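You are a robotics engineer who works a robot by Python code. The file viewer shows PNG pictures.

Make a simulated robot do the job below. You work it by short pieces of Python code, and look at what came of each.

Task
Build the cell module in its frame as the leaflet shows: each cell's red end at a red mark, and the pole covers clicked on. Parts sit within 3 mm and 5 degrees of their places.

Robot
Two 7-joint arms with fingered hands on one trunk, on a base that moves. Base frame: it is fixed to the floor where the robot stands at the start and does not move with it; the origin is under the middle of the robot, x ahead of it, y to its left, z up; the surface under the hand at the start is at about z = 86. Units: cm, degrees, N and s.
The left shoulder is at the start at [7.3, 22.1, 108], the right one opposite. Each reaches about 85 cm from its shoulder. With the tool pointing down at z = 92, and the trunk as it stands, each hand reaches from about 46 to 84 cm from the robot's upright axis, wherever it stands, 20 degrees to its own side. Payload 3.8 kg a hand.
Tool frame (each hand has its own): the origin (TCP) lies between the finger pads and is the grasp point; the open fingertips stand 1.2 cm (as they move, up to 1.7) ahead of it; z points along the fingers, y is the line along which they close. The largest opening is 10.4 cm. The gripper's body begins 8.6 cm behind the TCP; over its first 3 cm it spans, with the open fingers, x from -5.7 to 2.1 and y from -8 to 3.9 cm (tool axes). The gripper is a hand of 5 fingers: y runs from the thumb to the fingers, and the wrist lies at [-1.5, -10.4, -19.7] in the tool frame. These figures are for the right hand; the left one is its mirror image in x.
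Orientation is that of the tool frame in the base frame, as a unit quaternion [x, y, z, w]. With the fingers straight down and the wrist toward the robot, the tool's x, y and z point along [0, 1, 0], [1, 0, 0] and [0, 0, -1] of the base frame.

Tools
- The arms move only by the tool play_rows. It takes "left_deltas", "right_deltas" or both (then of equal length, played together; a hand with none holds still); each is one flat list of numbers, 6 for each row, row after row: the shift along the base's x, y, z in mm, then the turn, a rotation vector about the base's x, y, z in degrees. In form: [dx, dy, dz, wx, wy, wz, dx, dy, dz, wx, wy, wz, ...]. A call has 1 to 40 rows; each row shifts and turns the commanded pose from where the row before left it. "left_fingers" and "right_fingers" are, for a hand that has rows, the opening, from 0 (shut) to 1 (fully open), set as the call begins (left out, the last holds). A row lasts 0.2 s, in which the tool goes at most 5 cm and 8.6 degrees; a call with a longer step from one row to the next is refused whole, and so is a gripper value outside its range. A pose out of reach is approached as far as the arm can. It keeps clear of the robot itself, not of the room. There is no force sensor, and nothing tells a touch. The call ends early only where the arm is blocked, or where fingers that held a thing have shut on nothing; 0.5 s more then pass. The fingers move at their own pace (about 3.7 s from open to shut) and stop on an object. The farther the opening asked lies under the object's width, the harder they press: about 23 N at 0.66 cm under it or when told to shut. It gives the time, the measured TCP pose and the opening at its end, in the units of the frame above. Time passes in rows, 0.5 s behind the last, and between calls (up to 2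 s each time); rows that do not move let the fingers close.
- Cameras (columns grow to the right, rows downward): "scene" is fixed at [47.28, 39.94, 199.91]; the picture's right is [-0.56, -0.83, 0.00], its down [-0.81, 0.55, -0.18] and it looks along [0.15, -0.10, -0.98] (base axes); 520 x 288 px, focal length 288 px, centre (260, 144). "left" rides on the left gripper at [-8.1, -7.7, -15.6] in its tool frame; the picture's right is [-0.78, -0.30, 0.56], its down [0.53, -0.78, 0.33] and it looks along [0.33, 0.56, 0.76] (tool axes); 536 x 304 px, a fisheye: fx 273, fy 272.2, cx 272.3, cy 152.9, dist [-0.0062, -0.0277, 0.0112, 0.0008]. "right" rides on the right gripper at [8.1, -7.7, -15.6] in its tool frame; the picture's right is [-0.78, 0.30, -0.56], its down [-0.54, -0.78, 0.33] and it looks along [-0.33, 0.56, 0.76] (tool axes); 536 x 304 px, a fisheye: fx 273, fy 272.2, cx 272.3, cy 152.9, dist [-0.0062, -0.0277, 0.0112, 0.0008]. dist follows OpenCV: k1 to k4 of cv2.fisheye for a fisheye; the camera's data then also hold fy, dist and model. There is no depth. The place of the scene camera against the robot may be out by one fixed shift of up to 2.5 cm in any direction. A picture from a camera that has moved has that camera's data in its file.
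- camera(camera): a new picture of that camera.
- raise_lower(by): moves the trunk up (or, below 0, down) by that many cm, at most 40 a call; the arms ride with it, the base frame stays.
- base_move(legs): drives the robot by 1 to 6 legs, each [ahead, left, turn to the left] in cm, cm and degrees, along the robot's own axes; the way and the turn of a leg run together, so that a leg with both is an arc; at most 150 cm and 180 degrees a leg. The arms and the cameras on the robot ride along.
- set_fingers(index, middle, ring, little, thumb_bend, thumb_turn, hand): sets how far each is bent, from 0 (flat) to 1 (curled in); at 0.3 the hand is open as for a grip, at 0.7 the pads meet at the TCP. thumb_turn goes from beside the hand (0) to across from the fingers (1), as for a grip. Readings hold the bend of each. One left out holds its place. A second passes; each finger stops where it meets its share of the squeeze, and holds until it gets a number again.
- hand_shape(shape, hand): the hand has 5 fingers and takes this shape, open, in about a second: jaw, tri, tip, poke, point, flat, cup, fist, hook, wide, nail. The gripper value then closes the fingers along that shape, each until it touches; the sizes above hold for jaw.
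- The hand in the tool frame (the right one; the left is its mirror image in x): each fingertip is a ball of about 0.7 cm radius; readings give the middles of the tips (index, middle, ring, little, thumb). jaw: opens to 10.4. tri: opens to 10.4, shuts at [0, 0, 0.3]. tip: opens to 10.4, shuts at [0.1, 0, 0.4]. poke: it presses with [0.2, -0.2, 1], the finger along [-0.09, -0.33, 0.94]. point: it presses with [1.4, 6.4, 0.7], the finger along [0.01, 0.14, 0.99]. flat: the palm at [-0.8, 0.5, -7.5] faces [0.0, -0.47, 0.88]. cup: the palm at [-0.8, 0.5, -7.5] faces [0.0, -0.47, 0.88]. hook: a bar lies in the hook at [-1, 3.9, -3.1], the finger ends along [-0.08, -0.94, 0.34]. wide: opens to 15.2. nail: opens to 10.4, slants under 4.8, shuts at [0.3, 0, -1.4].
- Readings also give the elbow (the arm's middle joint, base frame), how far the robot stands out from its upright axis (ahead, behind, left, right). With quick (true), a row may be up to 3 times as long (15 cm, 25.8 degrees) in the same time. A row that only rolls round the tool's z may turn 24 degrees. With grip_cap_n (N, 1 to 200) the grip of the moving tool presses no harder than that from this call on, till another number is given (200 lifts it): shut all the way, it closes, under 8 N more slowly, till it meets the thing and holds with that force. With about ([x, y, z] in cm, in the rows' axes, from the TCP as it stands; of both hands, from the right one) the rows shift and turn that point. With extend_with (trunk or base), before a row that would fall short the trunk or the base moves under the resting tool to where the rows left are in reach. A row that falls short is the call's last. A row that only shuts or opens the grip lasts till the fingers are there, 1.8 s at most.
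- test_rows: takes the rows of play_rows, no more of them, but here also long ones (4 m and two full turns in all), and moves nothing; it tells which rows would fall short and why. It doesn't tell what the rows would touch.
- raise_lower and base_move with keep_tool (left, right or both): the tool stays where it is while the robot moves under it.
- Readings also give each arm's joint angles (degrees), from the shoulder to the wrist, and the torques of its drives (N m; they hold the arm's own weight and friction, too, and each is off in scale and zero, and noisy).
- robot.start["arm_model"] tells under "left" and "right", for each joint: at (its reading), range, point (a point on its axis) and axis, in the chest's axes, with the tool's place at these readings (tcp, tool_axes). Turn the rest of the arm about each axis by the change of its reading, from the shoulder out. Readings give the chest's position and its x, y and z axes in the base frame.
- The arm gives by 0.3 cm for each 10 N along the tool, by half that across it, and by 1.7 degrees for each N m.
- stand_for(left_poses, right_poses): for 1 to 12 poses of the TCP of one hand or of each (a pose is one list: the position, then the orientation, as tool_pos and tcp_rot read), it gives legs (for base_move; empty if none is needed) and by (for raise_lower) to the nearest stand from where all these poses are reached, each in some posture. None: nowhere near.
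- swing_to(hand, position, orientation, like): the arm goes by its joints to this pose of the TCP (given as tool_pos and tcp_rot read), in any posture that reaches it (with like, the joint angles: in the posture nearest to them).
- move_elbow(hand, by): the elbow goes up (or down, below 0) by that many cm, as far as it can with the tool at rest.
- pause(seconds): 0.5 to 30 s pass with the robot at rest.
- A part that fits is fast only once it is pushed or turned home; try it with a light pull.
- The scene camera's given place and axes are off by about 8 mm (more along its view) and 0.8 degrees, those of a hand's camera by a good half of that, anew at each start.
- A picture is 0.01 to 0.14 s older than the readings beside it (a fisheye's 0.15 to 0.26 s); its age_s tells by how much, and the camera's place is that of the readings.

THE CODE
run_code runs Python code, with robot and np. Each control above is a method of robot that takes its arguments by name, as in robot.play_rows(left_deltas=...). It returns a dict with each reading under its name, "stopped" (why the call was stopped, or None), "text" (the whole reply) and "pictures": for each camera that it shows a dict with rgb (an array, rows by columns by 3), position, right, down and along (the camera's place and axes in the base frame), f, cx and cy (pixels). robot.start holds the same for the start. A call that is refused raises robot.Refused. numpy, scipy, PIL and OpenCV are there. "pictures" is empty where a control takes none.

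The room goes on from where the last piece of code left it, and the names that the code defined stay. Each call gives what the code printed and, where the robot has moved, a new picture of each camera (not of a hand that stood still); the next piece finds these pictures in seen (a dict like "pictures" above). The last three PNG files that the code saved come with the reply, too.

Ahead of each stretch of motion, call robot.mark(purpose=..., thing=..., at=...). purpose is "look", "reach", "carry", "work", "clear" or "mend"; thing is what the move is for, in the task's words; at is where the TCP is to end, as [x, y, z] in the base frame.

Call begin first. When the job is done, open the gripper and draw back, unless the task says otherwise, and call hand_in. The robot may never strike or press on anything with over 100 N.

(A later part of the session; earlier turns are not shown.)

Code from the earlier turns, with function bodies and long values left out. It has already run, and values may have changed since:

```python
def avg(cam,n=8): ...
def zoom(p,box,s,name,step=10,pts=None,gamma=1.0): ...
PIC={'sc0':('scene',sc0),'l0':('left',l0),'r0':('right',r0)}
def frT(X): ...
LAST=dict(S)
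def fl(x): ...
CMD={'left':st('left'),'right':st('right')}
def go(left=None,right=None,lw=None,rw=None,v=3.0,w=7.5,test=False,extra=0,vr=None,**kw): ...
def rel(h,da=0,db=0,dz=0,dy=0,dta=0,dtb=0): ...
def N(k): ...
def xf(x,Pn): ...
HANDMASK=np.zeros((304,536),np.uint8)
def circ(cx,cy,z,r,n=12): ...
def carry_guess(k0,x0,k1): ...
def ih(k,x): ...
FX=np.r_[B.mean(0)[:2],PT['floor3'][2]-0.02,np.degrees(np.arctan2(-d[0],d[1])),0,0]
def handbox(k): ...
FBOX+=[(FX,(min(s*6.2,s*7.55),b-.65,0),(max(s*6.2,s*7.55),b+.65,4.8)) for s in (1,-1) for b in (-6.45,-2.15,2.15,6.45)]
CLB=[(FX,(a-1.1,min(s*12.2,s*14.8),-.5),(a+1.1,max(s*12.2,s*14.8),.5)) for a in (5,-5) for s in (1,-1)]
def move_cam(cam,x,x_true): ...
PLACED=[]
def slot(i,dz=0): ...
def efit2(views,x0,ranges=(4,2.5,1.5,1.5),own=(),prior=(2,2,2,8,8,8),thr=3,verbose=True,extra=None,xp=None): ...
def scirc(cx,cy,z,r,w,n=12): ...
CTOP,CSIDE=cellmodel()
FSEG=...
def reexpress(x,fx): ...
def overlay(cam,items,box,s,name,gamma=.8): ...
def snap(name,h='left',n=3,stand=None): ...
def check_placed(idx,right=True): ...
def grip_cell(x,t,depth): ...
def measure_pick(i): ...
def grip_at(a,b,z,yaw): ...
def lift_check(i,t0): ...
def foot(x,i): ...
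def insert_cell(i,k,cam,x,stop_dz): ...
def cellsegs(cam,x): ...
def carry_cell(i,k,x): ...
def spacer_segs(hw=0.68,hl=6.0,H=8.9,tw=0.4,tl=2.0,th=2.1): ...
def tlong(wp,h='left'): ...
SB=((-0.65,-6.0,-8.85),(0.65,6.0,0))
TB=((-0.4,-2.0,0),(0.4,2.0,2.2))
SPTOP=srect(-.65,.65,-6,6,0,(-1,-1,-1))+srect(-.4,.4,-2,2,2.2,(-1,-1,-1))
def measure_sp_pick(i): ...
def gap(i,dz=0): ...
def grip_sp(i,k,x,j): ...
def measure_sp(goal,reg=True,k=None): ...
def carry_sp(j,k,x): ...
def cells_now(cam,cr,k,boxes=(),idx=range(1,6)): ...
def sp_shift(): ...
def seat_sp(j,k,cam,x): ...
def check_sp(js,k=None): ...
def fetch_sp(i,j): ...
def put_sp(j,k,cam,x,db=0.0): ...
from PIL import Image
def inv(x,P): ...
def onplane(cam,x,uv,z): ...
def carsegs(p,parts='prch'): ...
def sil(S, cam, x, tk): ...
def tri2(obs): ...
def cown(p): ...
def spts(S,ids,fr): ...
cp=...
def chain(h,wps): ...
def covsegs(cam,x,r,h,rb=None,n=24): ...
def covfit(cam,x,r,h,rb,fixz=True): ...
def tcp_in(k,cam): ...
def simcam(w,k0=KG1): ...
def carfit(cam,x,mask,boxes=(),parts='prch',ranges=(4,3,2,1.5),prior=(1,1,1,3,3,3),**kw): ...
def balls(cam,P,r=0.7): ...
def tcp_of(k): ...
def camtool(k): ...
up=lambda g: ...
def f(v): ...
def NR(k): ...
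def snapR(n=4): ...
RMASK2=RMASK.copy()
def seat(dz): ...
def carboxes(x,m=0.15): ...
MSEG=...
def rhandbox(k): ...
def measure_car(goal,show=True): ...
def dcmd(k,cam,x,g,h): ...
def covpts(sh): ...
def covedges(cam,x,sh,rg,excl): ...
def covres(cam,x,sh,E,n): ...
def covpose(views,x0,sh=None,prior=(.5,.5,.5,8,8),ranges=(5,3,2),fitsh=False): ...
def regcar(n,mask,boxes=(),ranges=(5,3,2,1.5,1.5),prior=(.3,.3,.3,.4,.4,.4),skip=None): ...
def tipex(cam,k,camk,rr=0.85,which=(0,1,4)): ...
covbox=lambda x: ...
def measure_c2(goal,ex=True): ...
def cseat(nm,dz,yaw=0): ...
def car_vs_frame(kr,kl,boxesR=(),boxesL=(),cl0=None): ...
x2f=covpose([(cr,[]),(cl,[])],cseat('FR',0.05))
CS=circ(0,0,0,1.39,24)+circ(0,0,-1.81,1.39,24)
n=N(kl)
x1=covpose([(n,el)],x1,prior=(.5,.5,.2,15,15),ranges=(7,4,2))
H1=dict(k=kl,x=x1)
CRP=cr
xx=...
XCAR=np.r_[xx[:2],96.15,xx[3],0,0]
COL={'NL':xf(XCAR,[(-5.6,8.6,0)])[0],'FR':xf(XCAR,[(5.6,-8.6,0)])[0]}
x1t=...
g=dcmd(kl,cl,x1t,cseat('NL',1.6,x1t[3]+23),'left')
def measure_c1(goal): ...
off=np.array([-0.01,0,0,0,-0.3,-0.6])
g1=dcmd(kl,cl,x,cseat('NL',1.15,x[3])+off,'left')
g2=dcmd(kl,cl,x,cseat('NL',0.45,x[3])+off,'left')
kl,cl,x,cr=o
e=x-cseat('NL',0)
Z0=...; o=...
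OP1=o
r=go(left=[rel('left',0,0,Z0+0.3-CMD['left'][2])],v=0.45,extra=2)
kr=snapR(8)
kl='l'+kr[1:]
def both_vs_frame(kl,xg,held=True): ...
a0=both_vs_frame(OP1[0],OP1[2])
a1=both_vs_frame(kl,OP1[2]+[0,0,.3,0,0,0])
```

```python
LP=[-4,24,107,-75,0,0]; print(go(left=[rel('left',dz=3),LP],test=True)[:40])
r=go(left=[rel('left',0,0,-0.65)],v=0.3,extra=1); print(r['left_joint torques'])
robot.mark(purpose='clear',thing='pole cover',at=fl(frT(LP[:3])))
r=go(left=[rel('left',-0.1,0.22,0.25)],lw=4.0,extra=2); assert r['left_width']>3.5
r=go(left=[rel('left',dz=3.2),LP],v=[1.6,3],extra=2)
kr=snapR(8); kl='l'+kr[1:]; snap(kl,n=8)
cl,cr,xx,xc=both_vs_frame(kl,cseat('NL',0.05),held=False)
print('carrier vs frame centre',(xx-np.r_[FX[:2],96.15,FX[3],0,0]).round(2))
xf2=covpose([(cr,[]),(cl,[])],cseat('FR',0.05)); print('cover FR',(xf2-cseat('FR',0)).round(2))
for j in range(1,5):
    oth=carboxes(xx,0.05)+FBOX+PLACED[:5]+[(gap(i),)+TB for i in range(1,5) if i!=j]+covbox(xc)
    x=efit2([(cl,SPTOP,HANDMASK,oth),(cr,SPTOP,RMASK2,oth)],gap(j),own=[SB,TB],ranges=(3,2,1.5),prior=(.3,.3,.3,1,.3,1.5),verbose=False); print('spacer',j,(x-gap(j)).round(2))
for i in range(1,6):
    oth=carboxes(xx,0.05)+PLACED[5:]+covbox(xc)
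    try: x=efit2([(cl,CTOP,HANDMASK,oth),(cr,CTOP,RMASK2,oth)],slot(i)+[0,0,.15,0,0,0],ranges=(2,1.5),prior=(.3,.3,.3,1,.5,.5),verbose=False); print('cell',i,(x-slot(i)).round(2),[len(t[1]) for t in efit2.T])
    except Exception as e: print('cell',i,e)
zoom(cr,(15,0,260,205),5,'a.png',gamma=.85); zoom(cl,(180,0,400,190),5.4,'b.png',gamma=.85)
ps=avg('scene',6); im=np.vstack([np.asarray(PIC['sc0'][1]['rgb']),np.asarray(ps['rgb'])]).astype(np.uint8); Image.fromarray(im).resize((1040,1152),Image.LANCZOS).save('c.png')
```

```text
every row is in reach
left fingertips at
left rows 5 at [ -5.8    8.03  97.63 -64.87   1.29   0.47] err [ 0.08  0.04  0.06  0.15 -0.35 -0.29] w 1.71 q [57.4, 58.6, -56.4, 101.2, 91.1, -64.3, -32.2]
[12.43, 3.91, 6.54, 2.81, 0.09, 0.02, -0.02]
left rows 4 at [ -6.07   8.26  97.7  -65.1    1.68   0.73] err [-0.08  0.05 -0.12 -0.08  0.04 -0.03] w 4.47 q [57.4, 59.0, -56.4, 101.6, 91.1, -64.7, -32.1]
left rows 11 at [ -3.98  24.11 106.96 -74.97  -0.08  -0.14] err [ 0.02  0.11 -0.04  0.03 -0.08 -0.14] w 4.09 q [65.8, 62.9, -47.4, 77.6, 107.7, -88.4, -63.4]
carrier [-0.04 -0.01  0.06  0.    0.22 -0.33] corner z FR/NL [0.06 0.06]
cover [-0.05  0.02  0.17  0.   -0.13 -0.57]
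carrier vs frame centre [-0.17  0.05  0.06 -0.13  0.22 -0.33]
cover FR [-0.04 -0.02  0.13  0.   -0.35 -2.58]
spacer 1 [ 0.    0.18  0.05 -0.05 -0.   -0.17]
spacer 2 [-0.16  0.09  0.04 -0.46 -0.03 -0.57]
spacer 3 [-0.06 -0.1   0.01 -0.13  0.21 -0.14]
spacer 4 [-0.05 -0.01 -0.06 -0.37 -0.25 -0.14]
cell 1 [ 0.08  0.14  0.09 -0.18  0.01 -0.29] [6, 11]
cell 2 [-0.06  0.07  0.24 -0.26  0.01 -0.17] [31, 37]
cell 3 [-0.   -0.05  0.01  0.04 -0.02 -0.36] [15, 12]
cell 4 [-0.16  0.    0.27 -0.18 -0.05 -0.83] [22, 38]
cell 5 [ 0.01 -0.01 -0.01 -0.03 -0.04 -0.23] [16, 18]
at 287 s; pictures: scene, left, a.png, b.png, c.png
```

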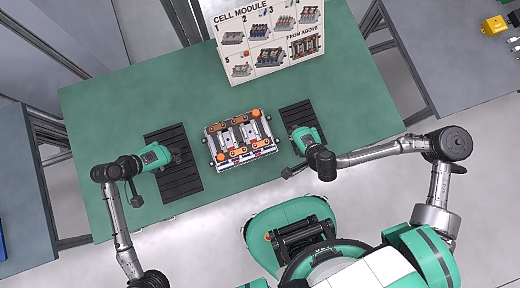

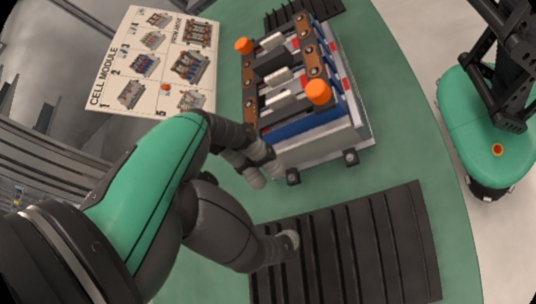

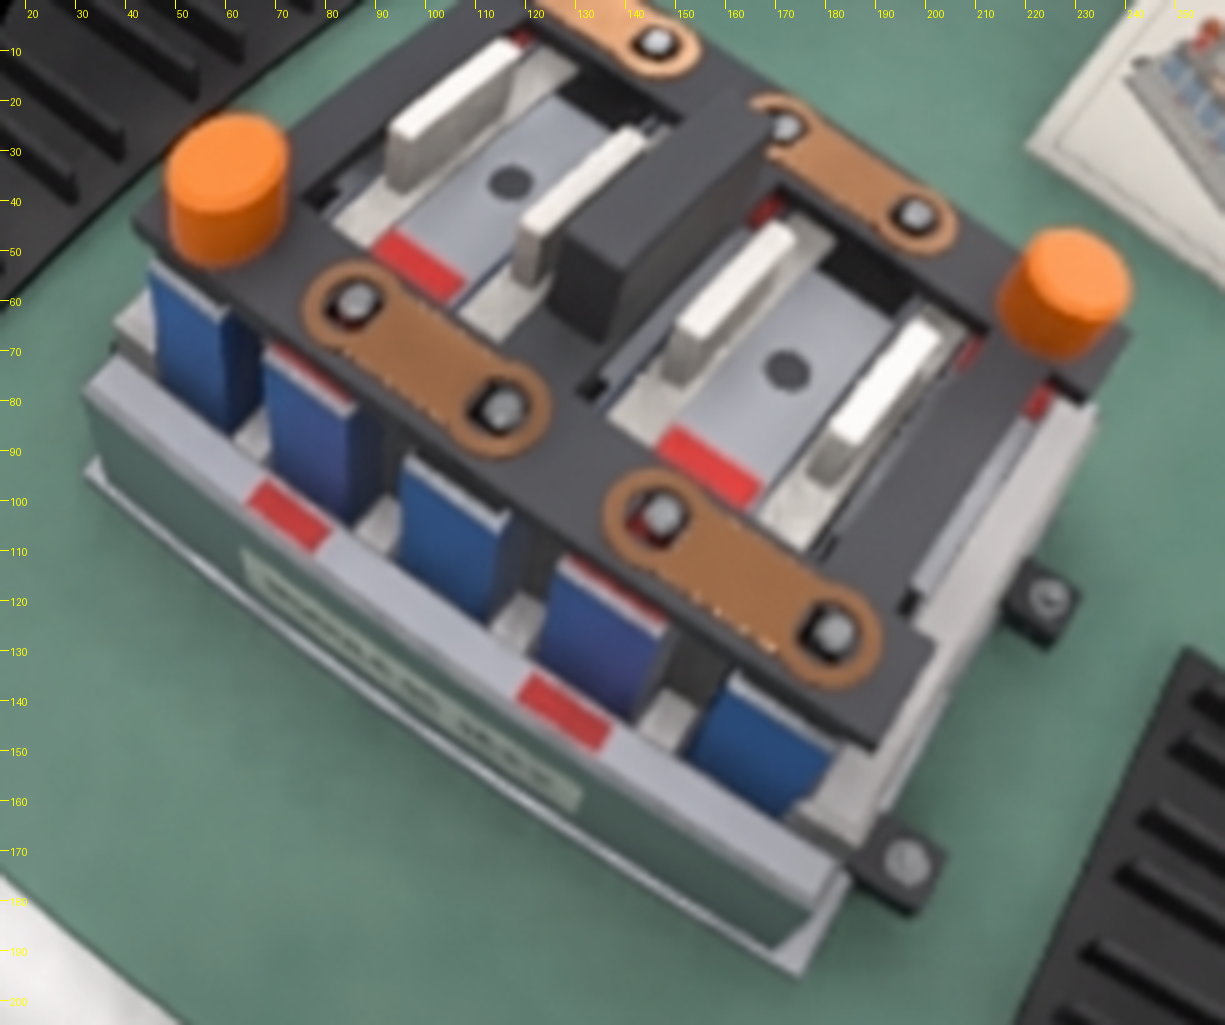

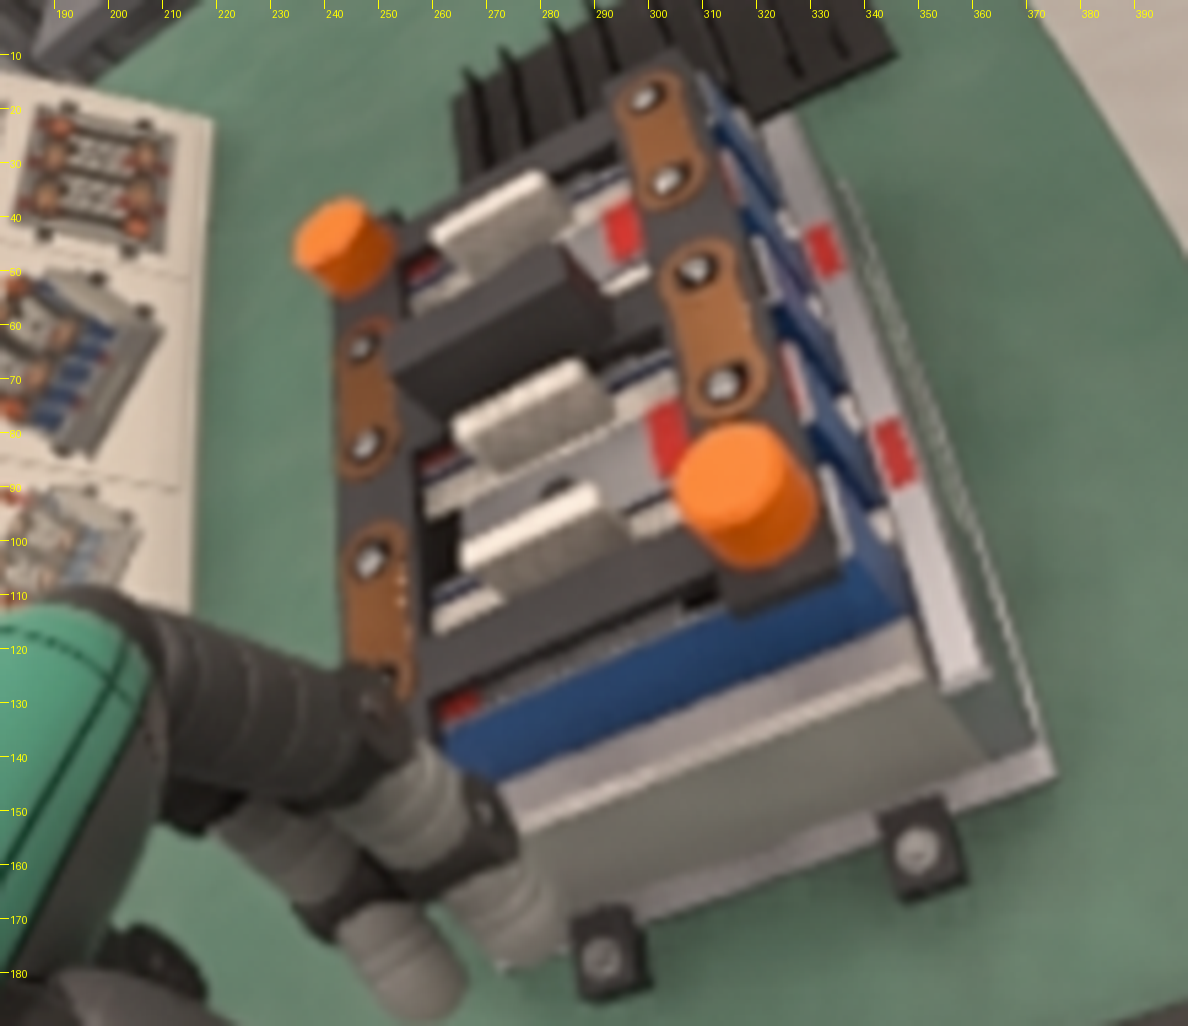

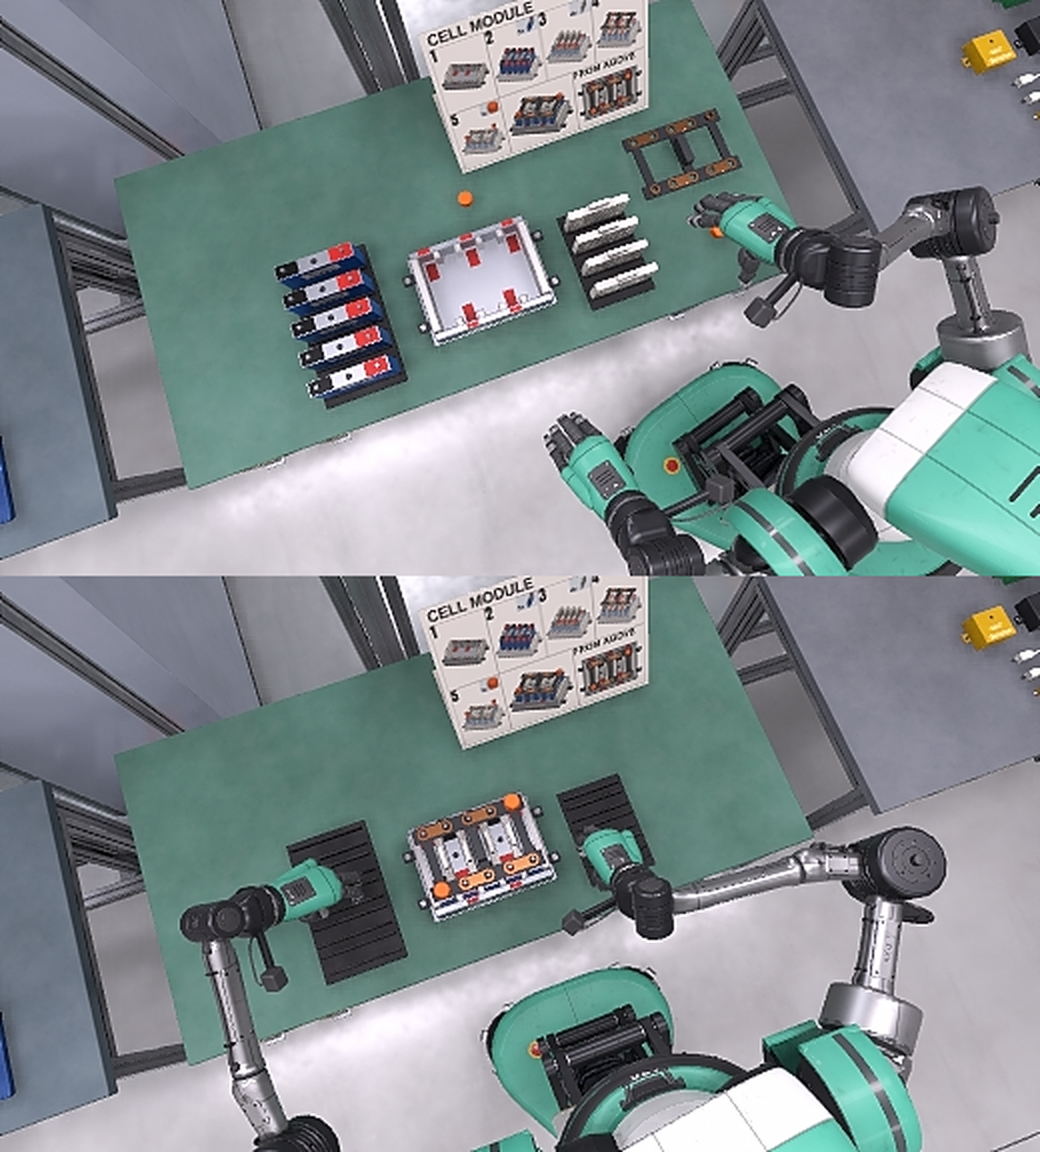

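Request:
hand_in()

```text
Handed in.
```

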